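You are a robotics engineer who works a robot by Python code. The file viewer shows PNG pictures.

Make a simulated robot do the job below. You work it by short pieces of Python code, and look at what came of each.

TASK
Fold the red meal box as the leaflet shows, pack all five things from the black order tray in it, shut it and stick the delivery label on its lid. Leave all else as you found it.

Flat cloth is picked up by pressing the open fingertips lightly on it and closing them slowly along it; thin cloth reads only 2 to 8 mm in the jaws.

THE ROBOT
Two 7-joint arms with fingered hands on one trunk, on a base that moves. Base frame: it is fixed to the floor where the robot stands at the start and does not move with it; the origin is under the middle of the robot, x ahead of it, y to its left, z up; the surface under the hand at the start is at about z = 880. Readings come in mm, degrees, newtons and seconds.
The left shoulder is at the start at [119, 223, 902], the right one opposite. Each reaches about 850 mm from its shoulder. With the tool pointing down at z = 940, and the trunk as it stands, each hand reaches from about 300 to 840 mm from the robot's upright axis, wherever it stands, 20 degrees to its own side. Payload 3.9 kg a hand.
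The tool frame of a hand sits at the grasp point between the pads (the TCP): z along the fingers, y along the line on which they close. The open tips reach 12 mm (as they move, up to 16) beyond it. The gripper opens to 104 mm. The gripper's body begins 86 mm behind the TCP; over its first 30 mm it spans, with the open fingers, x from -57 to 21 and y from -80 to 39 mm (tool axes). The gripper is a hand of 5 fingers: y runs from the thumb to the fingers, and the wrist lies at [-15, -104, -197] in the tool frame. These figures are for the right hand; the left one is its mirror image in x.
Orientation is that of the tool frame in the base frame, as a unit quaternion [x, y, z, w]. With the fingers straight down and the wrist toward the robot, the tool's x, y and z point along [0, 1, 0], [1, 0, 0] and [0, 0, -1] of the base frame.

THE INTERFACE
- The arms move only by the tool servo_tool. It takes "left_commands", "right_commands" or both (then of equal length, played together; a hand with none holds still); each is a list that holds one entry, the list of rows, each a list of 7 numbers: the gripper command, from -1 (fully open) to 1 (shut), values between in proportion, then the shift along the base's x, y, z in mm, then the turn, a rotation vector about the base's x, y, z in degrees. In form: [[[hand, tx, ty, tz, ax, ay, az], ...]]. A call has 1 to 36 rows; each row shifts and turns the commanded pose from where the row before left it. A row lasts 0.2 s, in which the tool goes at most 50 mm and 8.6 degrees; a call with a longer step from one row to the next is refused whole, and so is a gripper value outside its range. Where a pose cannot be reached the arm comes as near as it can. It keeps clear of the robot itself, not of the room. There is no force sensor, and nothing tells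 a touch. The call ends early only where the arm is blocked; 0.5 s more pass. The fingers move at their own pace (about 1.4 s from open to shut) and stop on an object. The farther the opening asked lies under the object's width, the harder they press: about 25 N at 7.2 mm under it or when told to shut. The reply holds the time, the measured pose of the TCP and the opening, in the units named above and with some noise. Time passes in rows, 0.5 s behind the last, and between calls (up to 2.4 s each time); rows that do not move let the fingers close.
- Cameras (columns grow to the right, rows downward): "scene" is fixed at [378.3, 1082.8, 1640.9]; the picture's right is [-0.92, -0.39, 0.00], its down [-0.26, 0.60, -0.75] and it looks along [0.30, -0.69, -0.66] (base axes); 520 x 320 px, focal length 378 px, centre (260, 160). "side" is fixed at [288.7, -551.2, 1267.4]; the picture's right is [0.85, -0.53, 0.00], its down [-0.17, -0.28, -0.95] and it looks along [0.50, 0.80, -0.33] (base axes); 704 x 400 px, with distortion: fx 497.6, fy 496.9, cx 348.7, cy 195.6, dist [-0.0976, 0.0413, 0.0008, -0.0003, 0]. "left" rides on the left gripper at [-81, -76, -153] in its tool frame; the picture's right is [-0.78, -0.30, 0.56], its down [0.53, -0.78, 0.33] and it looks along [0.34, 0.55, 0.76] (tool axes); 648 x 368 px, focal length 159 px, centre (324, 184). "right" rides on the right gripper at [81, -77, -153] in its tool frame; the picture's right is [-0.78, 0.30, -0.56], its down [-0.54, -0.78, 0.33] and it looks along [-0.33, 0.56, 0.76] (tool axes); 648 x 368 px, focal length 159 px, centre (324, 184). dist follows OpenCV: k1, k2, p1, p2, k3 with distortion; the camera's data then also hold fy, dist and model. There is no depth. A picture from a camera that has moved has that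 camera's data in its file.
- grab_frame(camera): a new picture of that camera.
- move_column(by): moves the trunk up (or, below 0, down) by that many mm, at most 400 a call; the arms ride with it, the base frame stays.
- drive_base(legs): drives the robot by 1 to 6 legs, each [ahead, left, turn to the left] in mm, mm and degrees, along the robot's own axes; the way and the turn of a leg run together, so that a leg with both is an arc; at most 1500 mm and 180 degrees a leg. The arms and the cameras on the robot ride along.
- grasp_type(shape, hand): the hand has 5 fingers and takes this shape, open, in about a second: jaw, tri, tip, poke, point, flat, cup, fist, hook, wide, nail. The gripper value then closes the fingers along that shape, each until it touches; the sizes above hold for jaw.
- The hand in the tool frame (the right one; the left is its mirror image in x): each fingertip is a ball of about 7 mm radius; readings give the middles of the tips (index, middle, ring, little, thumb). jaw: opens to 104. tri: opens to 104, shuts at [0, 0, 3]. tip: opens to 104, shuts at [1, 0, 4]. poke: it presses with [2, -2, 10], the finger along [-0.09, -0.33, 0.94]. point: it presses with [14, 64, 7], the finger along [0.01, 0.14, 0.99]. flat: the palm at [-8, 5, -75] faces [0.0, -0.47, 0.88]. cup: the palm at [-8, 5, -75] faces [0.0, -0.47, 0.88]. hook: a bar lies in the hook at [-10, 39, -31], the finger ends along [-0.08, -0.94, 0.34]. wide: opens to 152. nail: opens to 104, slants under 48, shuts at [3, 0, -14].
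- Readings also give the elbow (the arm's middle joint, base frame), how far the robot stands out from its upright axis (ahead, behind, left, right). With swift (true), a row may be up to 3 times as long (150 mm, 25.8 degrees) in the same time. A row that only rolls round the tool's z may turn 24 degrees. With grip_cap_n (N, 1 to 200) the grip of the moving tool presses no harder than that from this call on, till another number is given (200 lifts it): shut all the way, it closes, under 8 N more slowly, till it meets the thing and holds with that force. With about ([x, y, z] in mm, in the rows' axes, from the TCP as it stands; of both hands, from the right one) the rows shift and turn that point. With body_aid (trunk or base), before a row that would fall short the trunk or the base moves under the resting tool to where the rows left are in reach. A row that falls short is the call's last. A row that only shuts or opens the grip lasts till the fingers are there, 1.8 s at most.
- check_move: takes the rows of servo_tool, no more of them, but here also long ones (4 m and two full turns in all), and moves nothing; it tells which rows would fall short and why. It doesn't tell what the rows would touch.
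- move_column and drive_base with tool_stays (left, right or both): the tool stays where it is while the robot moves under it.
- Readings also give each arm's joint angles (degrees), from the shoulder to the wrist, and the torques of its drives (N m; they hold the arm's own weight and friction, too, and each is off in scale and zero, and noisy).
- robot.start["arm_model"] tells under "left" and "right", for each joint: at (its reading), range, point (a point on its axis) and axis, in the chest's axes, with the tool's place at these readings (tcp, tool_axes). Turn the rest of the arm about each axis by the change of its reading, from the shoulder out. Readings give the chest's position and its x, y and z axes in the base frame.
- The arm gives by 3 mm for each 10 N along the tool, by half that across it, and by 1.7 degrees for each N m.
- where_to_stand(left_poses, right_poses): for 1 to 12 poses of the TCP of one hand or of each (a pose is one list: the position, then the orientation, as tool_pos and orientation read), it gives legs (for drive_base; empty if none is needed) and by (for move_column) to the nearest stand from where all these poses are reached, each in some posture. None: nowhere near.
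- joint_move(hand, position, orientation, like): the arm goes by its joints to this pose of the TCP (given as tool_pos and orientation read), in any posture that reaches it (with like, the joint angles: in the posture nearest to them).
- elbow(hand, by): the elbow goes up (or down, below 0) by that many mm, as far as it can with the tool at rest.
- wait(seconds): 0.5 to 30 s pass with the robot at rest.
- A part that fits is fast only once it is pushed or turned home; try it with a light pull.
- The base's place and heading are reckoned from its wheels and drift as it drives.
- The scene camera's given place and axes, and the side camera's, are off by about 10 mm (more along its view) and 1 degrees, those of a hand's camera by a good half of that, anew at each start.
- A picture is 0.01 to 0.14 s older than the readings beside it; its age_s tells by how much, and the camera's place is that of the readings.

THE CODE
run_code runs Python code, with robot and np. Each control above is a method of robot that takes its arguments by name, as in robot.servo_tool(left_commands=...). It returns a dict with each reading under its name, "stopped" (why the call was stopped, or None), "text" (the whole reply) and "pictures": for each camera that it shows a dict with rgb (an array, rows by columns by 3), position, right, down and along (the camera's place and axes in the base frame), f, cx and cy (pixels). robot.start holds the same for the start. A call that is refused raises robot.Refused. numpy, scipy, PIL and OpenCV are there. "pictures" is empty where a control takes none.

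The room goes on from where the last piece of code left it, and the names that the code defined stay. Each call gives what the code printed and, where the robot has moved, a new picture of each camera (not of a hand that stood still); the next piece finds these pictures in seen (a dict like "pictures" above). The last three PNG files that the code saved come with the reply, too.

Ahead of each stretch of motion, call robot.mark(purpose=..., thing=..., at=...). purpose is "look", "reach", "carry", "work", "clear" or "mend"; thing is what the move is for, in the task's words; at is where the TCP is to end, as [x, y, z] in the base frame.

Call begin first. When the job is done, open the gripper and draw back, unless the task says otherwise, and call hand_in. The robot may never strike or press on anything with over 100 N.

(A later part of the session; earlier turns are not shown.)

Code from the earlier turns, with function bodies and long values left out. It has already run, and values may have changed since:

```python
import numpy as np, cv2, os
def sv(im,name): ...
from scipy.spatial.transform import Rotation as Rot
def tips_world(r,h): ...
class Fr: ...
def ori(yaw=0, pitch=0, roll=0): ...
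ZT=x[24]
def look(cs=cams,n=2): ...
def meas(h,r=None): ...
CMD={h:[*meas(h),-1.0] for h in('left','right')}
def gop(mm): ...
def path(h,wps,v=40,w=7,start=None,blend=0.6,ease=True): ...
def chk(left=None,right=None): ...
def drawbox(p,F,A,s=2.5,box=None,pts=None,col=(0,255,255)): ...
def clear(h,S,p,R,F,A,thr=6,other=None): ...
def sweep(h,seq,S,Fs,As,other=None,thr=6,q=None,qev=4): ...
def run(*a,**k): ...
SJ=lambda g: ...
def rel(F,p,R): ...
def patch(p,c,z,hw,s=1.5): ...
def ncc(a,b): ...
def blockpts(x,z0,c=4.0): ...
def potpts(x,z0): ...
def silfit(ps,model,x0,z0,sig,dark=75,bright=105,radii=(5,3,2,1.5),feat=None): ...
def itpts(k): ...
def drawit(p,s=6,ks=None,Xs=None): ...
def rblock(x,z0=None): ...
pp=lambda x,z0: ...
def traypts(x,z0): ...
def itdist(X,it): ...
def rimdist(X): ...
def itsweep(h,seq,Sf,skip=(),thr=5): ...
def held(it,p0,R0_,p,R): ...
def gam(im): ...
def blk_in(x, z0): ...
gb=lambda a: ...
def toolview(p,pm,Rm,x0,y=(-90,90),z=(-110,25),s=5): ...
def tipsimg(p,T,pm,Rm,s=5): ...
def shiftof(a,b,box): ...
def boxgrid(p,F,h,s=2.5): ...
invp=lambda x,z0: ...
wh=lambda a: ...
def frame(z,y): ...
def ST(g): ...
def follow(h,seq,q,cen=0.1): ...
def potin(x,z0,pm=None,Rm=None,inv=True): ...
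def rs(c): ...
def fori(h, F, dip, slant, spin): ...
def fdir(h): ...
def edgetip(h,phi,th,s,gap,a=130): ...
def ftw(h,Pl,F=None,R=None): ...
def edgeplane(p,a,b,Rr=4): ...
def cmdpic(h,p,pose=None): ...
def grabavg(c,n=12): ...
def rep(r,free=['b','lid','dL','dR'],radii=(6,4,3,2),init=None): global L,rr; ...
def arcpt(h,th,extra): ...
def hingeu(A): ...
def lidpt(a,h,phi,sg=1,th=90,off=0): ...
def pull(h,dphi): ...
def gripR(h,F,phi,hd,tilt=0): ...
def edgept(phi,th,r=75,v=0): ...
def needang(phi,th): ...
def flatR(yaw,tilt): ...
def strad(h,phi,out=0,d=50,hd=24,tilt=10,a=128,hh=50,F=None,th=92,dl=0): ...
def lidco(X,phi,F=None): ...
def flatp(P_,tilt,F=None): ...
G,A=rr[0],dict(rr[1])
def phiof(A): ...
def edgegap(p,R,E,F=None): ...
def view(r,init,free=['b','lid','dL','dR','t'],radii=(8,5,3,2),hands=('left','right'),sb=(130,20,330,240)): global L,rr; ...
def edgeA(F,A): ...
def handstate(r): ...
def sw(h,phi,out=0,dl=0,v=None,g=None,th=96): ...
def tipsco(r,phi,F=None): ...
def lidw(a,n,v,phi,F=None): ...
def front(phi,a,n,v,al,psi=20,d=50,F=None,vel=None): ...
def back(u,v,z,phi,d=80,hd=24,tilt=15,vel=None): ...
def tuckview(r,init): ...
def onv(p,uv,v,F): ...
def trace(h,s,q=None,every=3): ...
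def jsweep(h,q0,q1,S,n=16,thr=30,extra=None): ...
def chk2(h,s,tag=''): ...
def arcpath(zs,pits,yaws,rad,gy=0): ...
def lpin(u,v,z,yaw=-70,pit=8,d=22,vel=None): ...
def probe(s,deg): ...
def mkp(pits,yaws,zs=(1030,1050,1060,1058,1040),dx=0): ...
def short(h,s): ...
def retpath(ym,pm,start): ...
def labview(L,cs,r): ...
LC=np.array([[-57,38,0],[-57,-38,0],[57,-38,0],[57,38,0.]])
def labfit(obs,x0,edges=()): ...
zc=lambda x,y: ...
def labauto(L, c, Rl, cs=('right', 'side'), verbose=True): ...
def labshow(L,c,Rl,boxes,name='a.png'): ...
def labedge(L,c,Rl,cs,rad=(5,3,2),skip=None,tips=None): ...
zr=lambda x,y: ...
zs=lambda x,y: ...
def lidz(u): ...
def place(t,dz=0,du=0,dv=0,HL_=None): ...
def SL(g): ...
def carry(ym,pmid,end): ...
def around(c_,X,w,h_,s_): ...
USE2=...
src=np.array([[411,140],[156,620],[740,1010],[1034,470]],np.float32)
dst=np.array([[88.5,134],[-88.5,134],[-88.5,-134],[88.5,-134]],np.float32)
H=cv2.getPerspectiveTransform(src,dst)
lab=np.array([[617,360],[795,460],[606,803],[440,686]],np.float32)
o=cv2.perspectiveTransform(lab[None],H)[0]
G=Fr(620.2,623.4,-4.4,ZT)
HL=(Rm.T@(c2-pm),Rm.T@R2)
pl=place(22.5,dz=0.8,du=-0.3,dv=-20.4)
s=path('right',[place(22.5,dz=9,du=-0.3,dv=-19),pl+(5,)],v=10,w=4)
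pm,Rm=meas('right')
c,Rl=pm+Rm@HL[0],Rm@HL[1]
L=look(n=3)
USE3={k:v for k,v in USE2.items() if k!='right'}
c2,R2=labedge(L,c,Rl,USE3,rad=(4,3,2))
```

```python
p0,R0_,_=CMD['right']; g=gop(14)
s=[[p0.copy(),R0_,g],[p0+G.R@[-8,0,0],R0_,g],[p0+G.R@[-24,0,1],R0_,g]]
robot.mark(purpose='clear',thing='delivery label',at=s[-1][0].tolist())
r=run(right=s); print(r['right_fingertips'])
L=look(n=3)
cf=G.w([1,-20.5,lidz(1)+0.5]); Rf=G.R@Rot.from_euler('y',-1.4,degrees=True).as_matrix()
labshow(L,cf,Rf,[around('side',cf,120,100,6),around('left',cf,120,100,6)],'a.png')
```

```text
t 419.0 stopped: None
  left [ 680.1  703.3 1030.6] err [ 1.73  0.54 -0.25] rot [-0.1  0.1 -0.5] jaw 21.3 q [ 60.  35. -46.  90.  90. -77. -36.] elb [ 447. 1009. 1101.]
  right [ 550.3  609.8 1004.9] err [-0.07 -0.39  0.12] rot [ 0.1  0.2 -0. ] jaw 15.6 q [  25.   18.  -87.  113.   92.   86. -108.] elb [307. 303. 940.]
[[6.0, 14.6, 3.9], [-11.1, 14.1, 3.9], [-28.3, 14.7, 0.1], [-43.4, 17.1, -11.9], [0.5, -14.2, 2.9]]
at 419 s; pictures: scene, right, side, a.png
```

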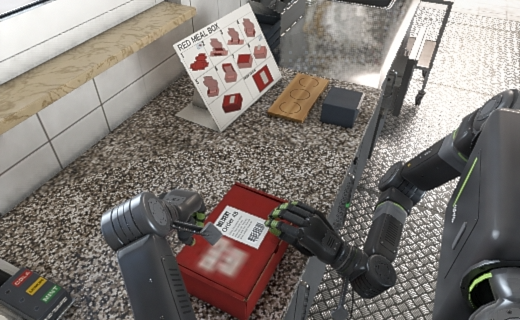

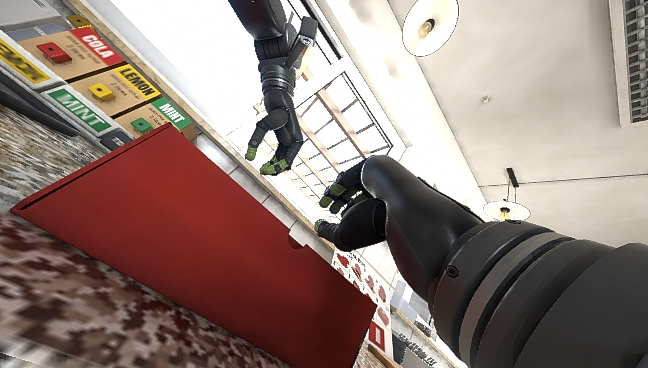

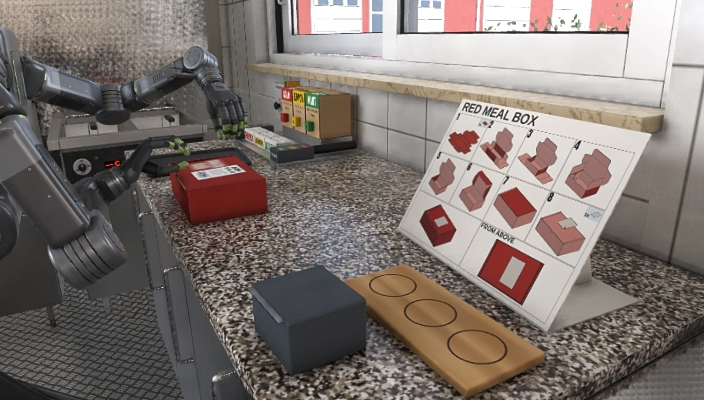

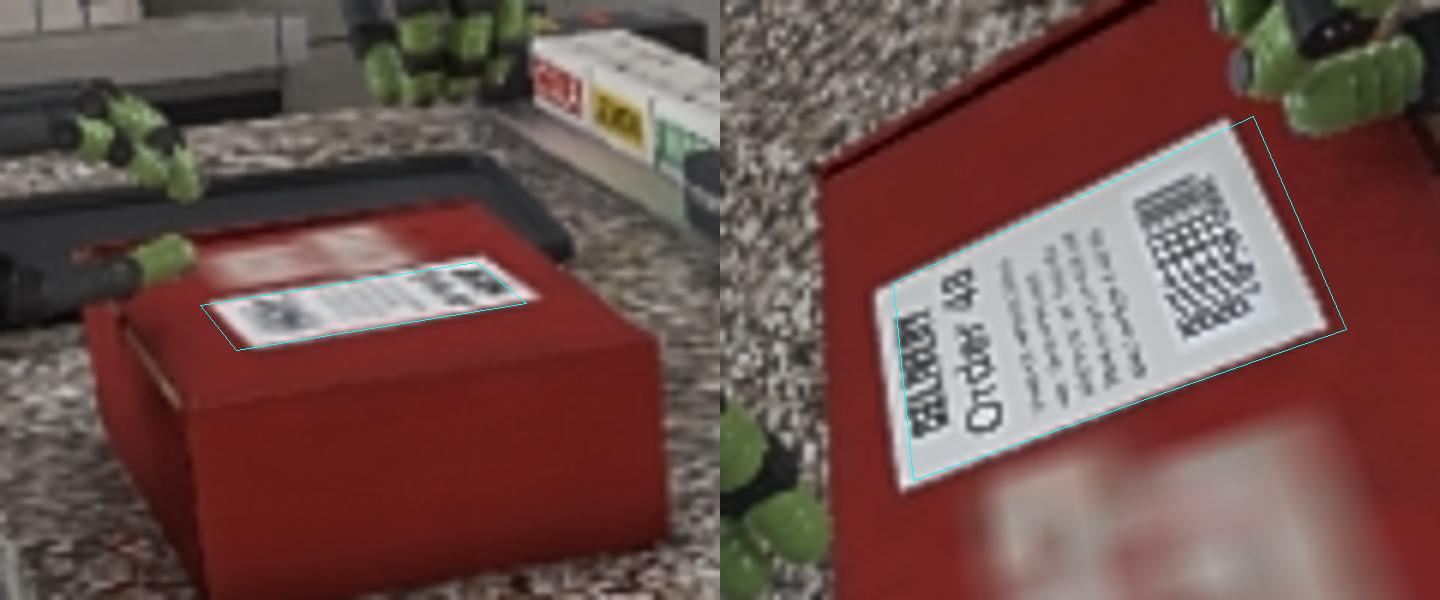

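```python
ALL=[(0,3,.05,.95),(3,2,.05,.95),(1,2,.05,.95),(0,1,.05,.95)]
cl,Rl=labedge(L,G.w([5,-20.5,lidz(5)+0.7]),Rf,{'left':ALL,'side':ALL,'scene':[(0,3,.05,.6),(3,2,.4,.95),(1,2,.05,.95),(0,1,.05,.95)]},rad=(3,2,2))
print(G.l(cl).round(1),Rot.from_matrix(G.R.T@Rl).as_euler('ZYX',degrees=True).round(1))
cL=G.l(cl)
def lz(u): return cL[2]+(u-cL[0])*0.024
def lp(u,dz,vel=None): return lpin(u,cL[1],lz(u)+11+dz,-75,0,22,vel)
sl=path('left',[lpin(cL[0]+2,cL[1]+15,lz(5)+42,-75,1,22),lp(cL[0]-3,6,16),lp(cL[0]-3,-6,5)],v=30,w=6); sl+=[sl[-1],sl[-1]]
sl+=path('left',[lp(cL[0]+9,-5,6)],start=sl[-1])
p0,R0_,g0=CMD['right']
sr=path('right',[(p0+[-25,-15,22],None,gop(40)),(np.array([500,520,1060.]),ori(0,72),-1.0)],v=30,w=6)
print(len(sl),len(sr)); sweep('left',sl,SJ,G,A,other=lambda i:('right',SJ(sr[min(i,len(sr)-1)][2]),*sr[min(i,len(sr)-1)][:2]),thr=2,qev=4); sweep('right',sr,SJ,G,A,thr=10,qev=4); chk(sl,sr)
```

```text
med 0.24 [  5.7 -21.1  81.8] [ 2.5 -2.3 -0.5]
15 6
0 [ 671.  691. 1027.] [ 62.  35. -49.  91.  90. -74. -33.]   
4 [624. 610. 993.] [ 67.  29. -65.  98.  81. -69. -16.]   
6 [621. 602. 975.]   mid-lid:2 thumb-lid:1 
7 [621. 602. 970.]   idx-lid:-2 mid-lid:-3 ring-lid:1 thumb-lid:-3 
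8 [621. 602. 968.] [ 65.  28. -68.  97.  79. -66. -16.]  idx-lid:-5 mid-lid:-5 ring-lid:-2 thumb-lid:-6 
9 [621. 602. 968.]   idx-lid:-5 mid-lid:-5 ring-lid:-2 thumb-lid:-6 
10 [621. 602. 968.]   idx-lid:-5 mid-lid:-5 ring-lid:-2 thumb-lid:-6 
11 [623. 602. 968.]   idx-lid:-5 mid-lid:-5 ring-lid:-2 thumb-lid:-6 
12 [627. 602. 968.] [ 66.  27. -67.  96.  79. -66. -17.]  idx-lid:-4 mid-lid:-5 ring-lid:-1 thumb-lid:-5 
13 [631. 601. 969.]   idx-lid:-4 mid-lid:-5 ring-lid:-1 thumb-lid:-5 
14 [633. 601. 969.] [ 66.  27. -67.  94.  80. -67. -18.]  idx-lid:-4 mid-lid:-4 ring-lid:-1 thumb-lid:-5 
0 [ 542.  605. 1012.] [  12.   17.  -74.  115.   83.   73. -108.]   
4 [ 504.  531. 1055.] [ -11.   24.  -54.  137.   85.   53. -103.]   
5 [ 500.  520. 1060.] [ -13.   26.  -52.  140.   87.   53. -102.]   
15 rows: every row is in reach
left fingertips at the last pose, as now bent (base frame): [[630.0, 581.0, 965.0], [647.0, 584.0, 965.0], [663.0, 586.0, 969.0], [679.0, 587.0, 981.0], [630.0, 619.0, 966.0]]
right fingertips at the last pose, as now bent (base frame): [[508.0, 526.0, 1072.0], [508.0, 509.0, 1072.0], [504.0, 492.0, 1073.0], [494.0, 477.0, 1080.0], [499.0, 521.0, 1046.0]]
at 419 s; pictures: scene, side
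```

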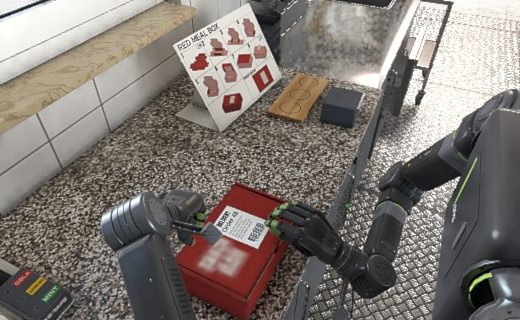

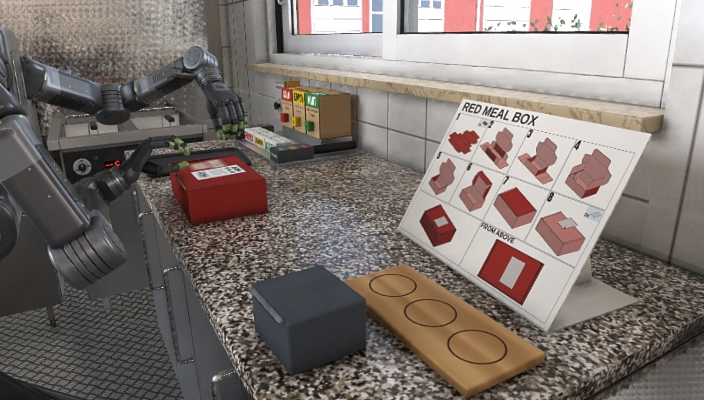

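```python
sl=path('left',[lpin(cL[0]+6,cL[1]+15,lz(5)+42,-75,1,22),lp(cL[0]+1,6,16),lp(cL[0]+1,-6,5)],v=30,w=6); sl+=[sl[-1],sl[-1]]
sl+=path('left',[lp(cL[0]-7,-6,4)],start=sl[-1],ease=False)
sr=path('right',[(p0+[-18,-30,30],None,gop(30)),(np.array([535,470,1060.]),ori(0,72),gop(70)),(np.array([545,340,1050.]),ori(0,72),-1.0)],v=34,w=6)
sweep('right',sr,SJ,G,A,thr=15,qev=4); chk(sl,sr)
robot.mark(purpose='work',thing='delivery label',at=sl[-1][0].tolist())
r=run(left=sl,right=sr); print(r['left_fingertips'],np.array([G.l(x) for x in tips_world(r,'left')]).round(1).tolist())
L=look(n=3)
labshow(L,cl,Rl,[around('side',cl,120,100,6),around('left',cl,140,100,6)],'a.png')
sv(gam(drawbox(L['side'],G,A,s=8,box=(150,125,290,235)).astype(float)),'b.png')
```

```text
0 [ 544.  600. 1015.] [  12.   18.  -73.  116.   84.   73. -109.]   
4 [ 535.  484. 1056.] [ -8.  33. -47. 138.  94.  53. -99.]   
5 [ 536.  452. 1058.] [-10.  40. -42. 140.  97.  53. -93.]   
6 [ 539.  420. 1056.] [-12.  47. -37. 140.  98.  54. -85.]   
7 [ 541.  388. 1054.] [-15.  54. -33. 139.  98.  55. -77.]   
8 [ 544.  356. 1051.] [-18.  61. -29. 138.  98.  57. -68.]   
9 [ 545.  340. 1050.] [-20.  66. -28. 137.  98.  60. -64.]   
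14 rows: every row is in reach
left fingertips at the last pose, as now bent (base frame): [[614.0, 582.0, 963.0], [631.0, 586.0, 963.0], [647.0, 587.0, 967.0], [663.0, 588.0, 979.0], [613.0, 620.0, 964.0]]
right fingertips at the last pose, as now bent (base frame): [[553.0, 346.0, 1062.0], [553.0, 329.0, 1062.0], [549.0, 312.0, 1063.0], [539.0, 297.0, 1070.0], [543.0, 341.0, 1036.0]]
t 422.9 stopped: None
  left [618.5 599.2 972.7] err [ 1.2  -3.26  5.21] rot [-0.4 -0.2 -0.2] jaw 23.7 q [ 58.  25. -57.  98.  73. -74. -17.] elb [ 460.  954. 1076.]
  right [ 544.6  339.9 1050.5] err [-0.4 -0.1  0.5] rot [0.1 0.2 0.2] jaw 103.2 q [ 24.  77. -77. 137. 102.  78. -60.] elb [ 207.   80. 1144.]
[[-5.6, 18.4, 4.5], [11.3, 17.7, 3.8], [27.3, 18.6, 0.2], [42.9, 21.3, -11.8], [-2.8, -19.5, 3.0]] [[-0.5, -43.5, 87.5], [15.6, -38.5, 88.2], [31.3, -35.2, 91.8], [47.0, -33.8, 103.9], [-7.5, -6.2, 88.7]]
at 423 s; pictures: scene, right, left, side, a.png, b.png
```

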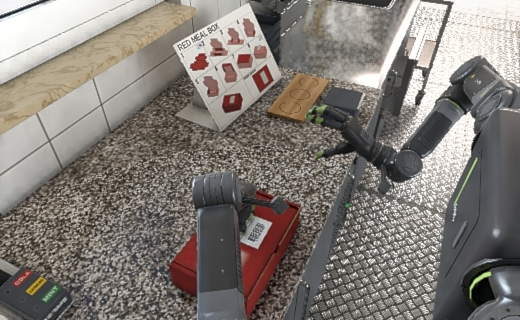

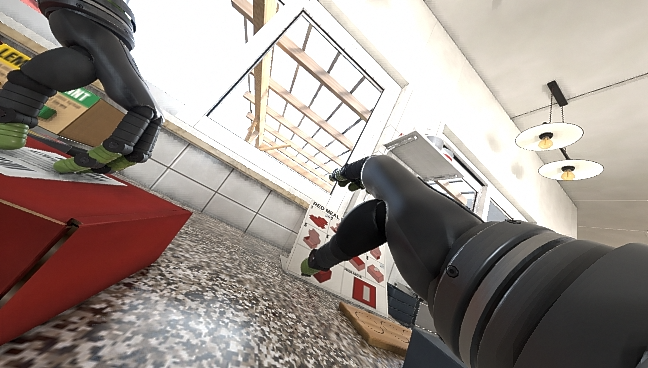

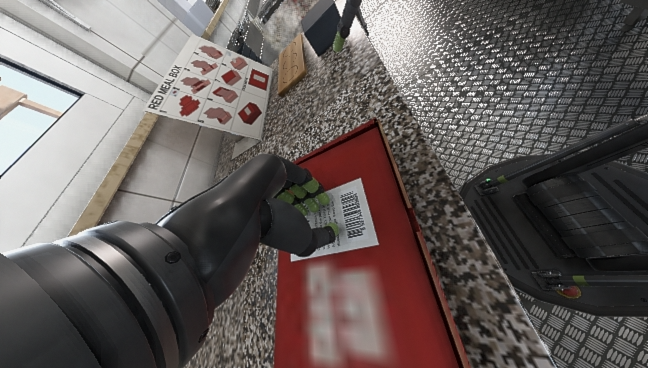

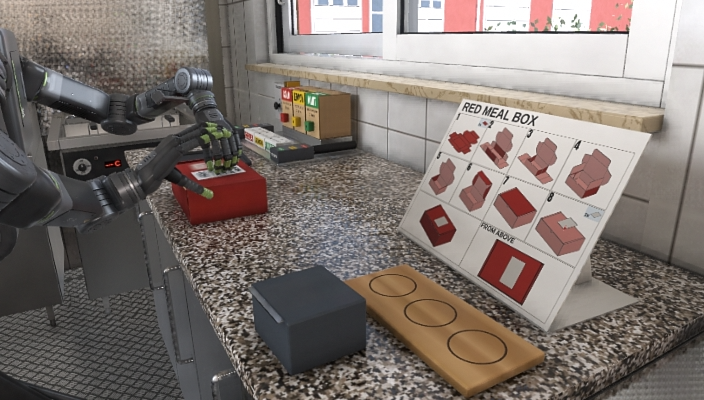

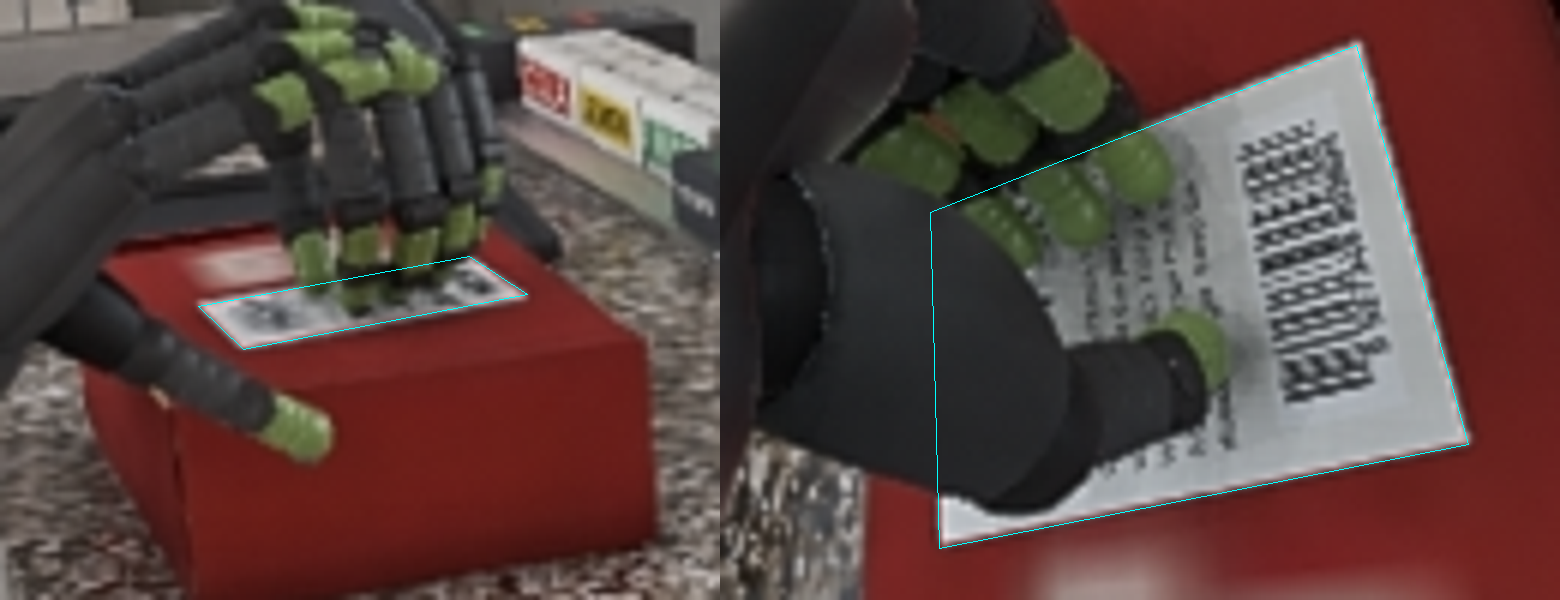

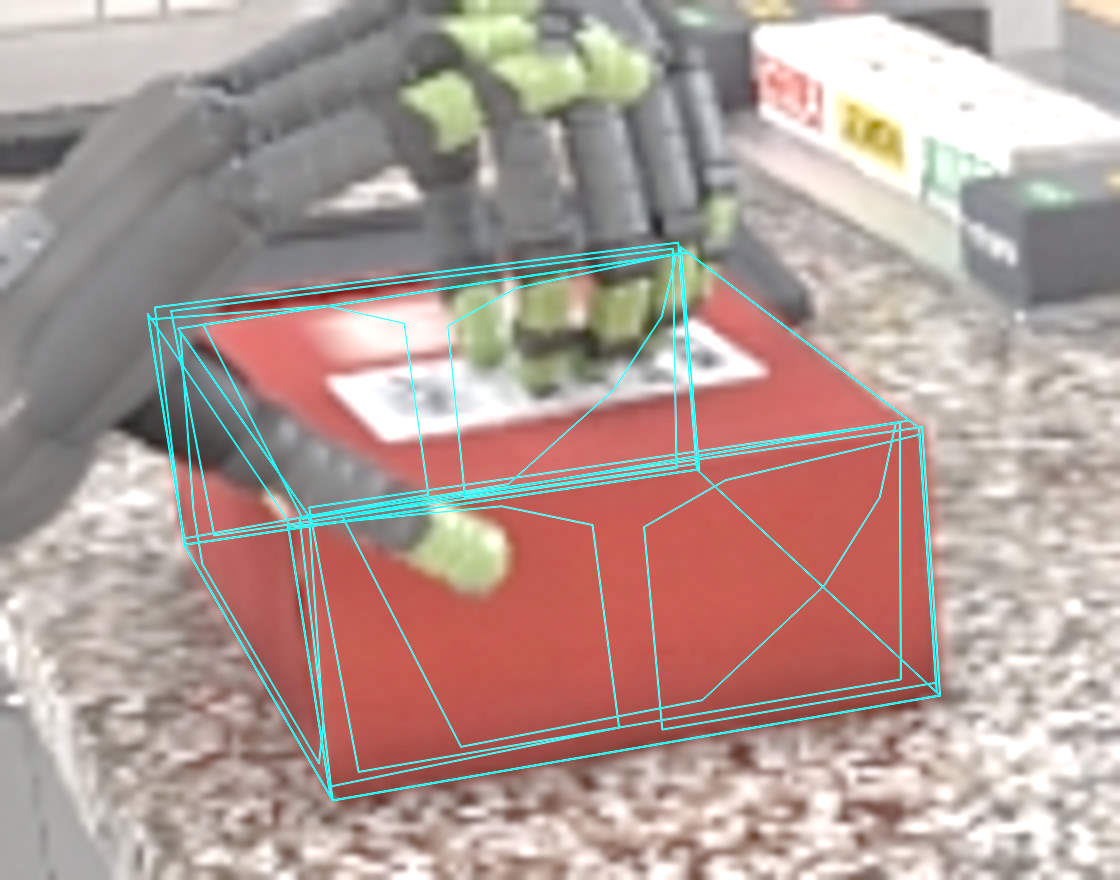

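```python
sl=path('left',[lp(41,-4,11)],ease=True); sl+=path('left',[lp(-39,-4,14)],start=sl[-1])
sl+=path('left',[lp(-39,8,12),lpin(-36,15,135,-75,2,30,26)],start=sl[-1])
print(len(sl),short('left',sl))
robot.mark(purpose='work',thing='delivery label',at=sl[-1][0].tolist())
r=run(left=sl)
L=look(n=4)
c3,R3=labedge(L,cl,Rl,{'side':[(0,3,.4,.95),(3,2,.05,.95),(1,2,.05,.95),(0,1,.05,.95)],'right':[(1,2,.05,.95)],'scene':[(3,2,.4,.95),(1,2,.05,.5)]},rad=(3,2,2))
print(G.l(c3).round(1),Rot.from_matrix(G.R.T@R3).as_euler('ZYX',degrees=True).round(1))
labshow(L,cl,Rl,[around('side',cl,120,100,6),around('left',cl,140,100,6)],'a.png')
sv(gam(drawbox(L['side'],G,A,s=8,box=(150,125,290,235)).astype(float)),'b.png')
sv(gam(drawbox(L['right'],None,A,s=5,box=(0,100,230,368)).astype(float)),'c.png')
```

```text
16 OK
t 426.6 stopped: None
  left [ 583.6  639.2 1015.5] err [-1.86 -1.92 -0.35] rot [ 0.   0.1 -0.2] jaw 26.3 q [ 59.  33. -53. 110.  79. -77. -13.] elb [ 444.  995. 1091.]
  right [ 545.1  340.7 1049.8] err [ 0.1  0.7 -0.2] rot [0.1 0.2 0.2] jaw 103.2 q [ 24.  77. -78. 137. 102.  78. -60.] elb [ 205.   78. 1149.]
med 0.24 [  4.7 -23.6  82.9] [ 0.5 -2.1 -0.7]
at 427 s; pictures: scene, left, side, a.png, b.png, c.png
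```

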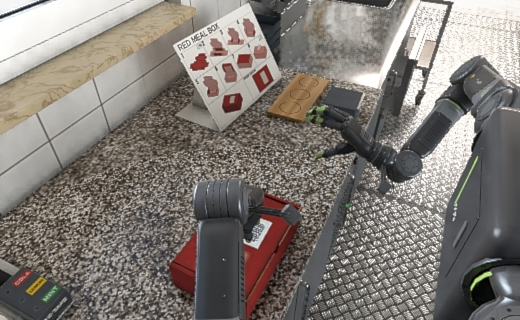

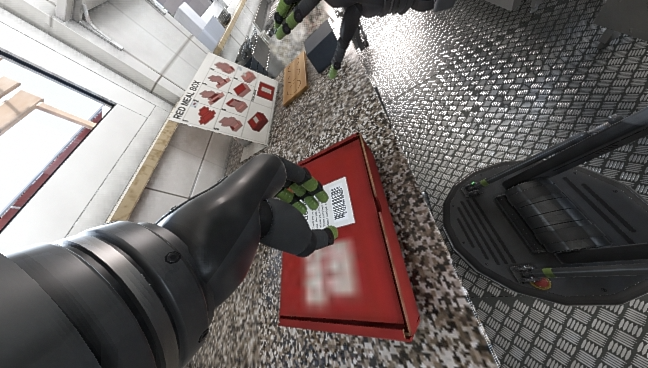

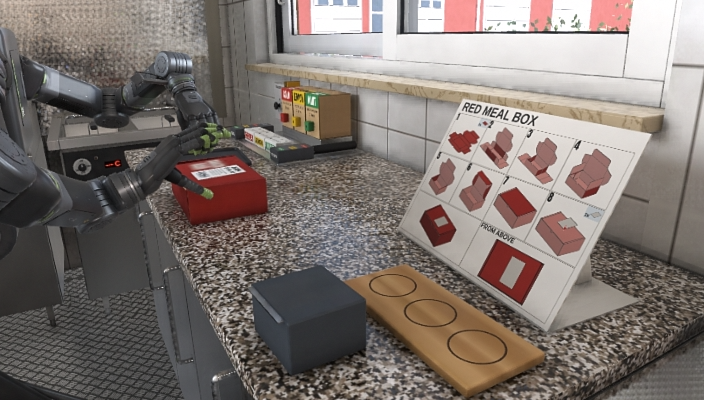

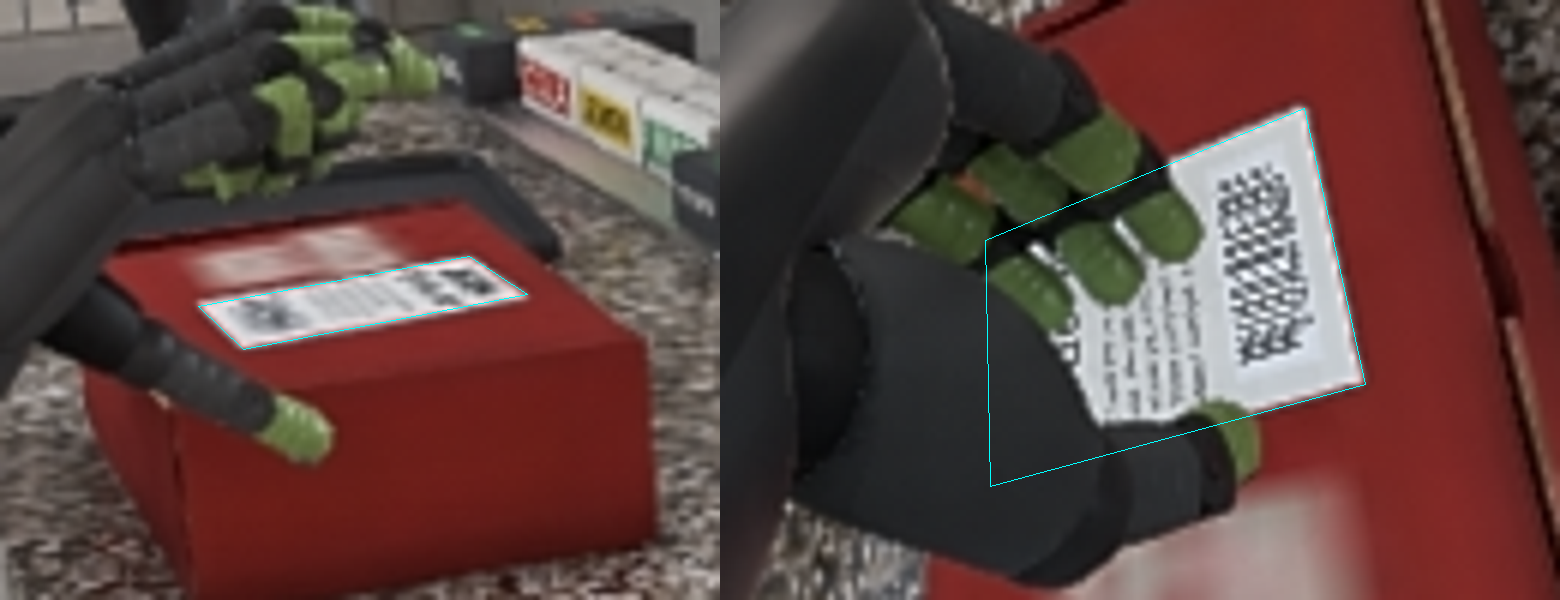

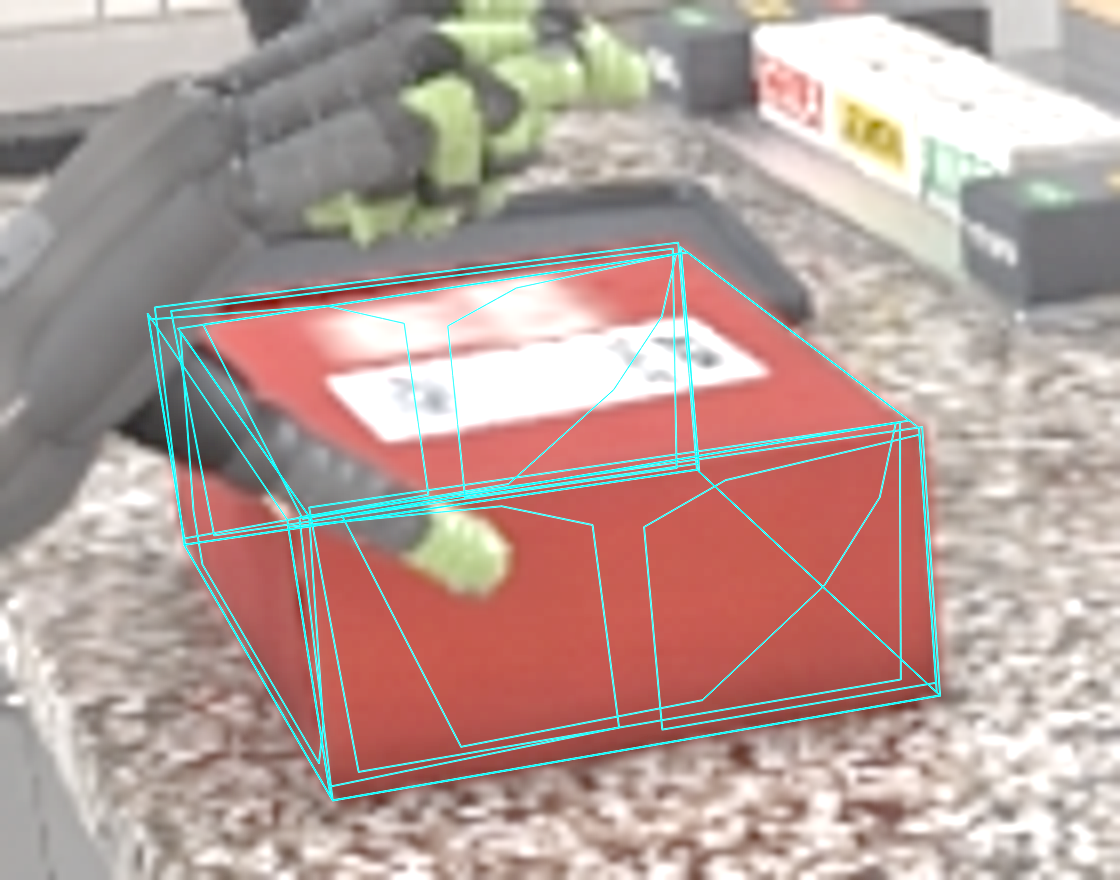

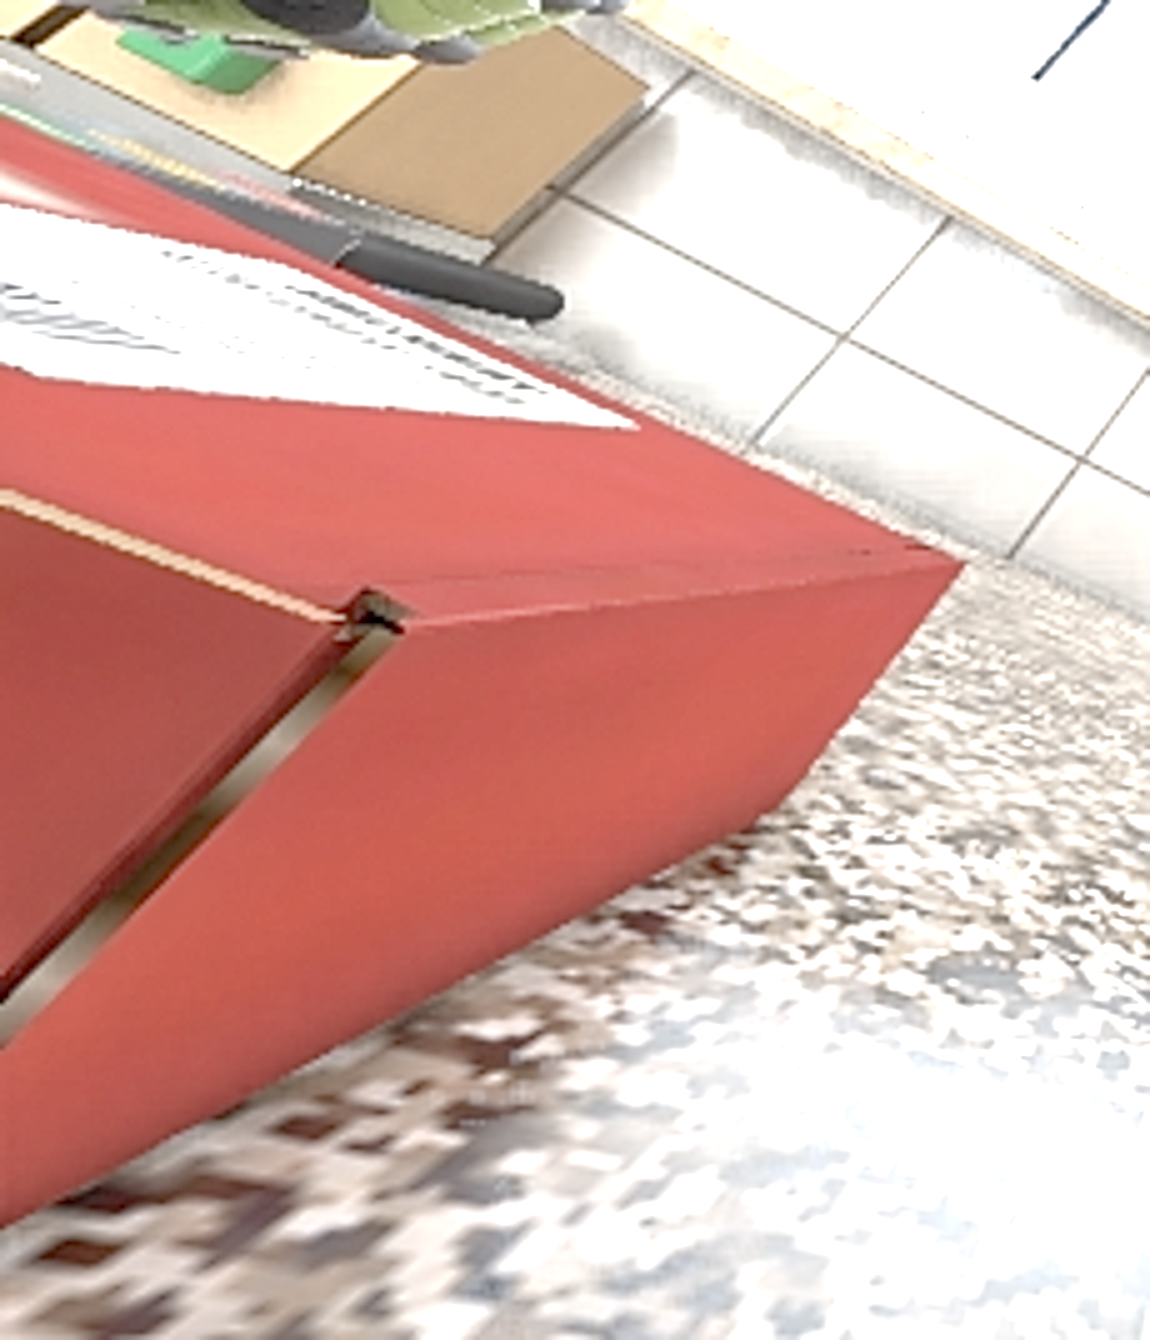

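```python
sl=path('left',[(G.w([-35,90,185]),ori(G.a-62,12),gop(60)),(G.w([-30,270,215]),ori(G.a-40,25),-1.0)],v=42,w=7)
sweep('left',sl,SJ,G,A,thr=25,qev=3); print(short('left',sl))
robot.mark(purpose='clear',thing='red meal box',at=sl[-1][0].tolist())
r=run(left=sl)
r=robot.wait(seconds=4); LAST=r
L=look(n=5)
sv(gam(drawbox(L['scene'],None,A,s=5.5,box=(140,150,330,320)).astype(float)),'a.png')
sv(drawbox(L['side'],None,A,s=2),'b.png')
sv(gam(drawbox(L['left'],None,A,s=2).astype(float)),'c.png')
```

```text
0 [ 587.  656. 1026.] [ 60.  38. -54. 112.  81. -72. -12.]   
3 [ 597.  757. 1073.] [ 54.  61. -44. 120.  89. -58. -10.]   
6 [ 609.  875. 1093.] [ 33.  85. -30. 119. 108. -36. -23.]   
7 [ 611.  895. 1096.] [ 30.  90. -30. 118. 116. -31. -29.]   
OK
t 428.8 stopped: None
  left [ 611.3  893.3 1095.9] err [ 0.3  -1.61  0.05] rot [ 0.1  0.  -0. ] jaw 101.3 q [ 20.  90. -19. 119. 114. -31. -27.] elb [ 228. 1168. 1228.]
  right [ 543.9  341.3 1050.8] err [-1.1  1.3  0.8] rot [0.1 0.1 0.2] jaw 103.2 q [ 24.  77. -78. 137. 102.  78. -60.] elb [ 205.   78. 1149.]
at 433 s; pictures: scene, left, side, a.png, b.png, c.png
```

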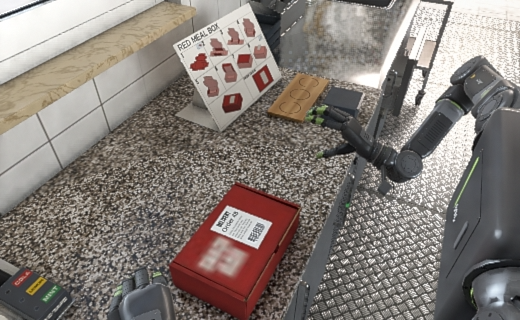

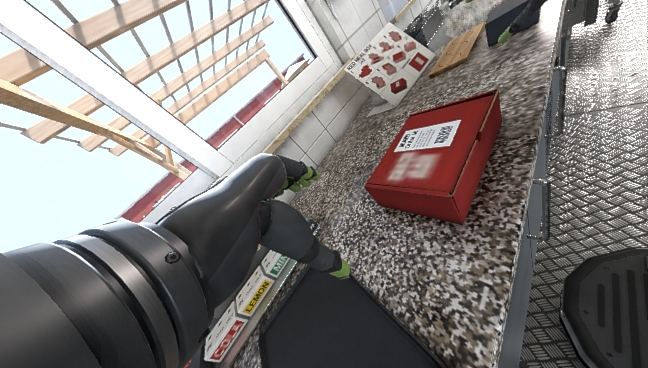

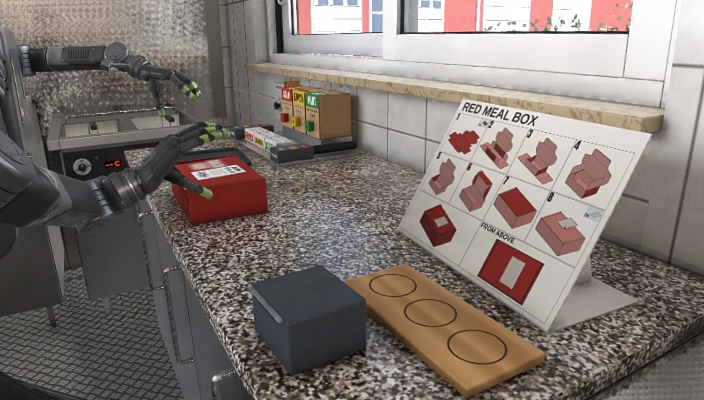

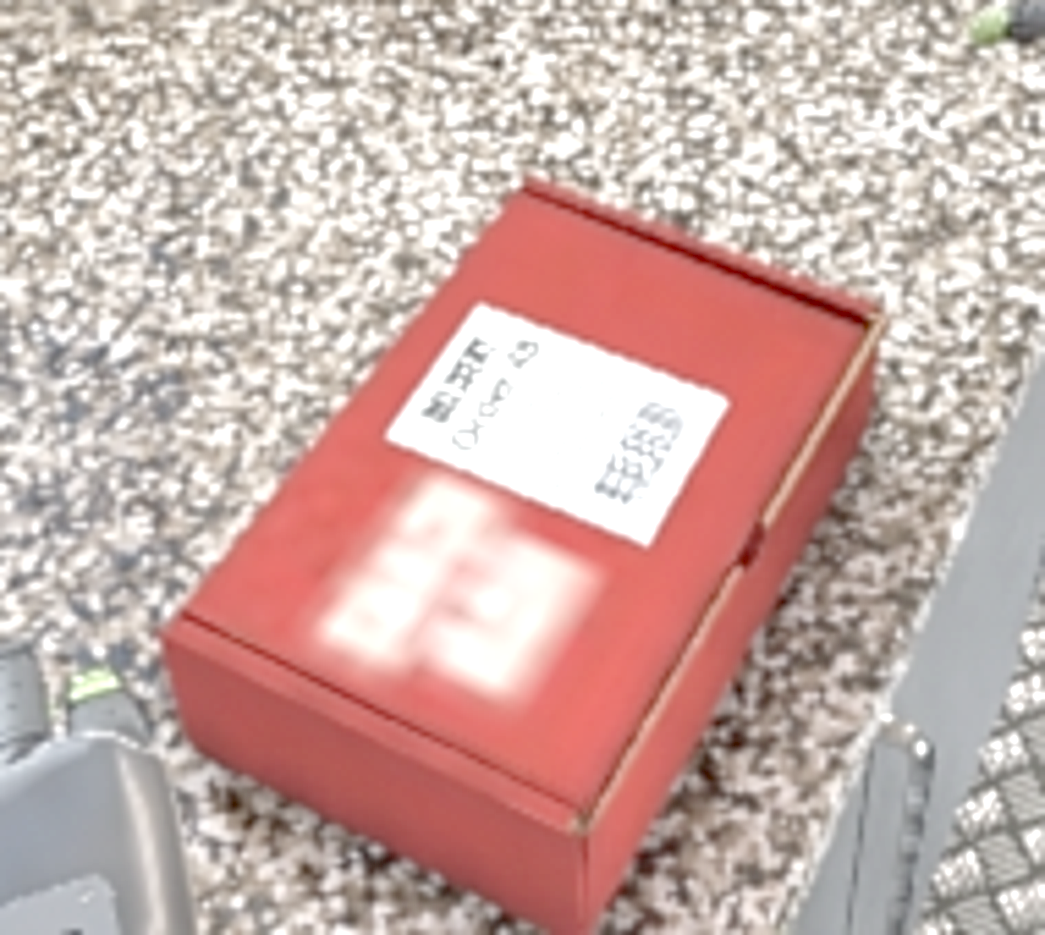

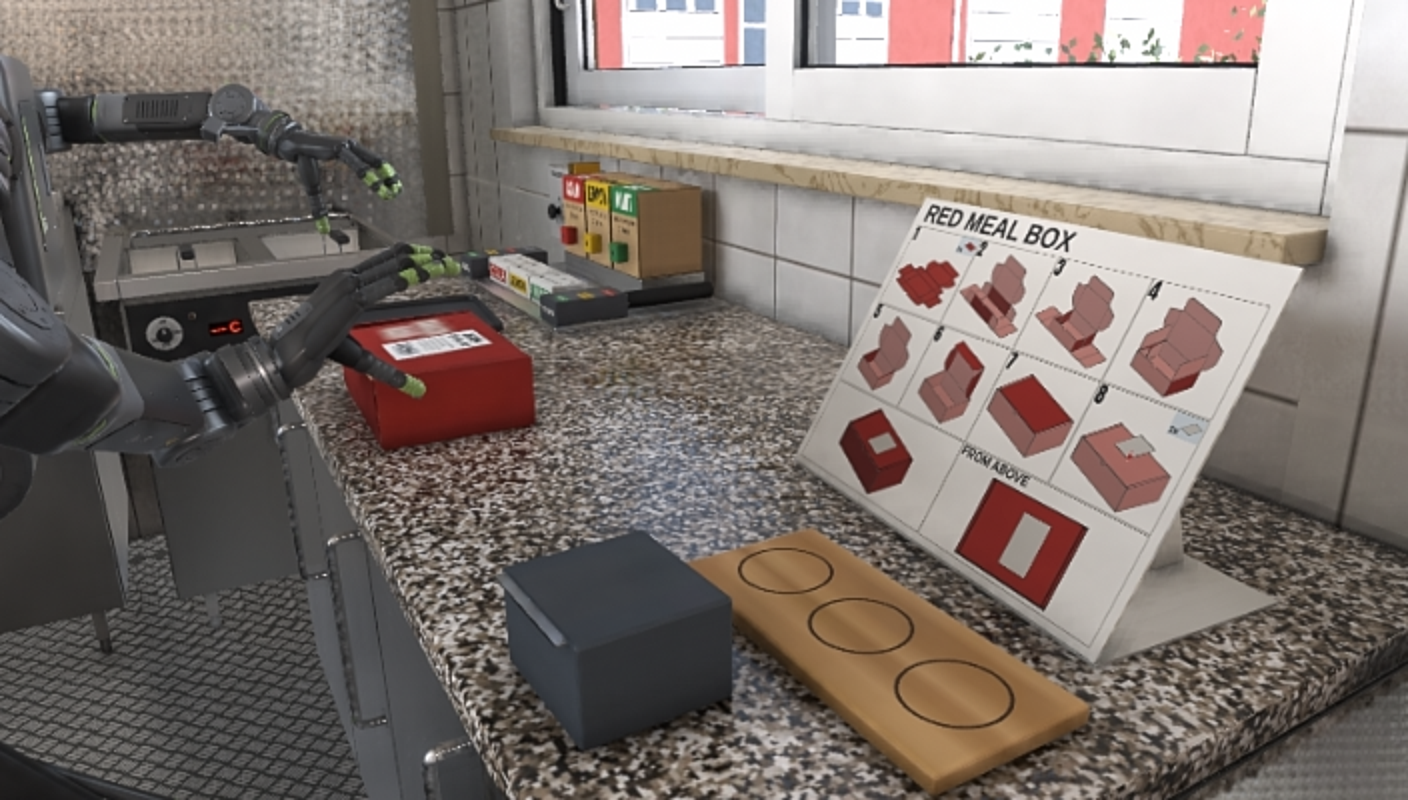

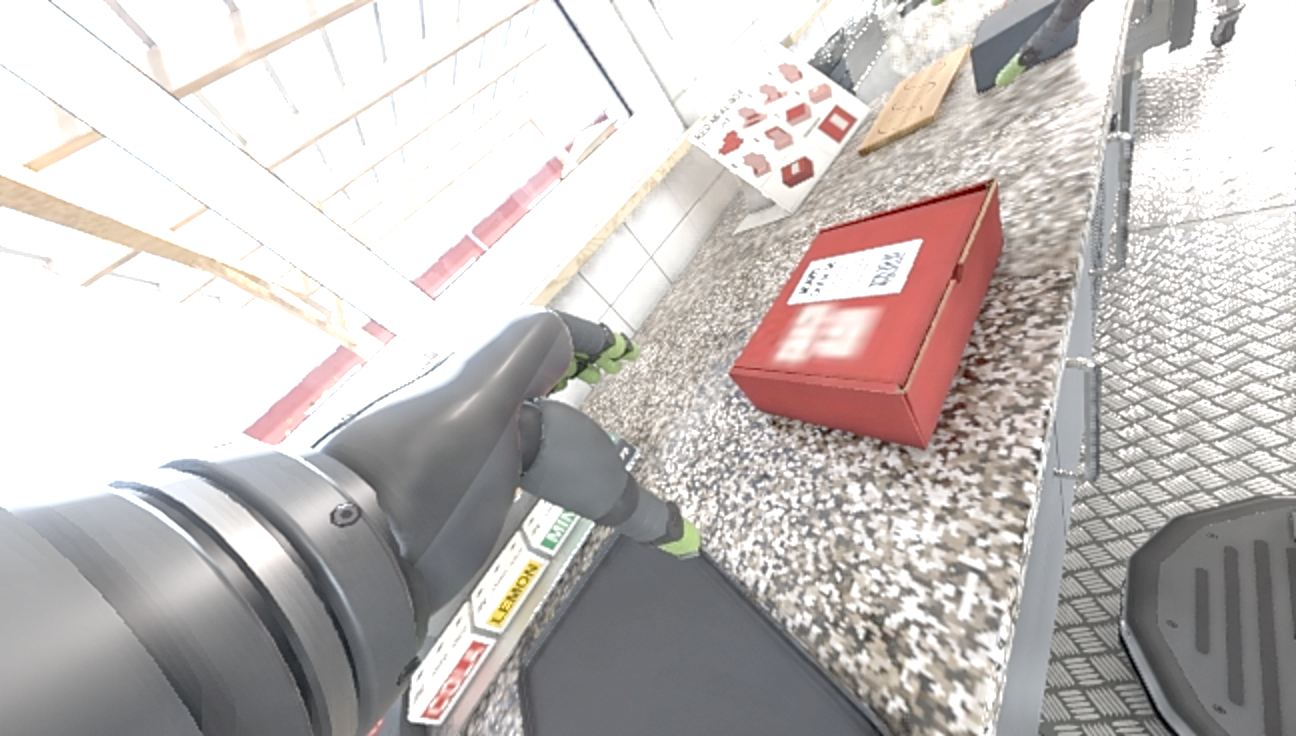

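Request:
hand_in()

```text
Handed in.
```

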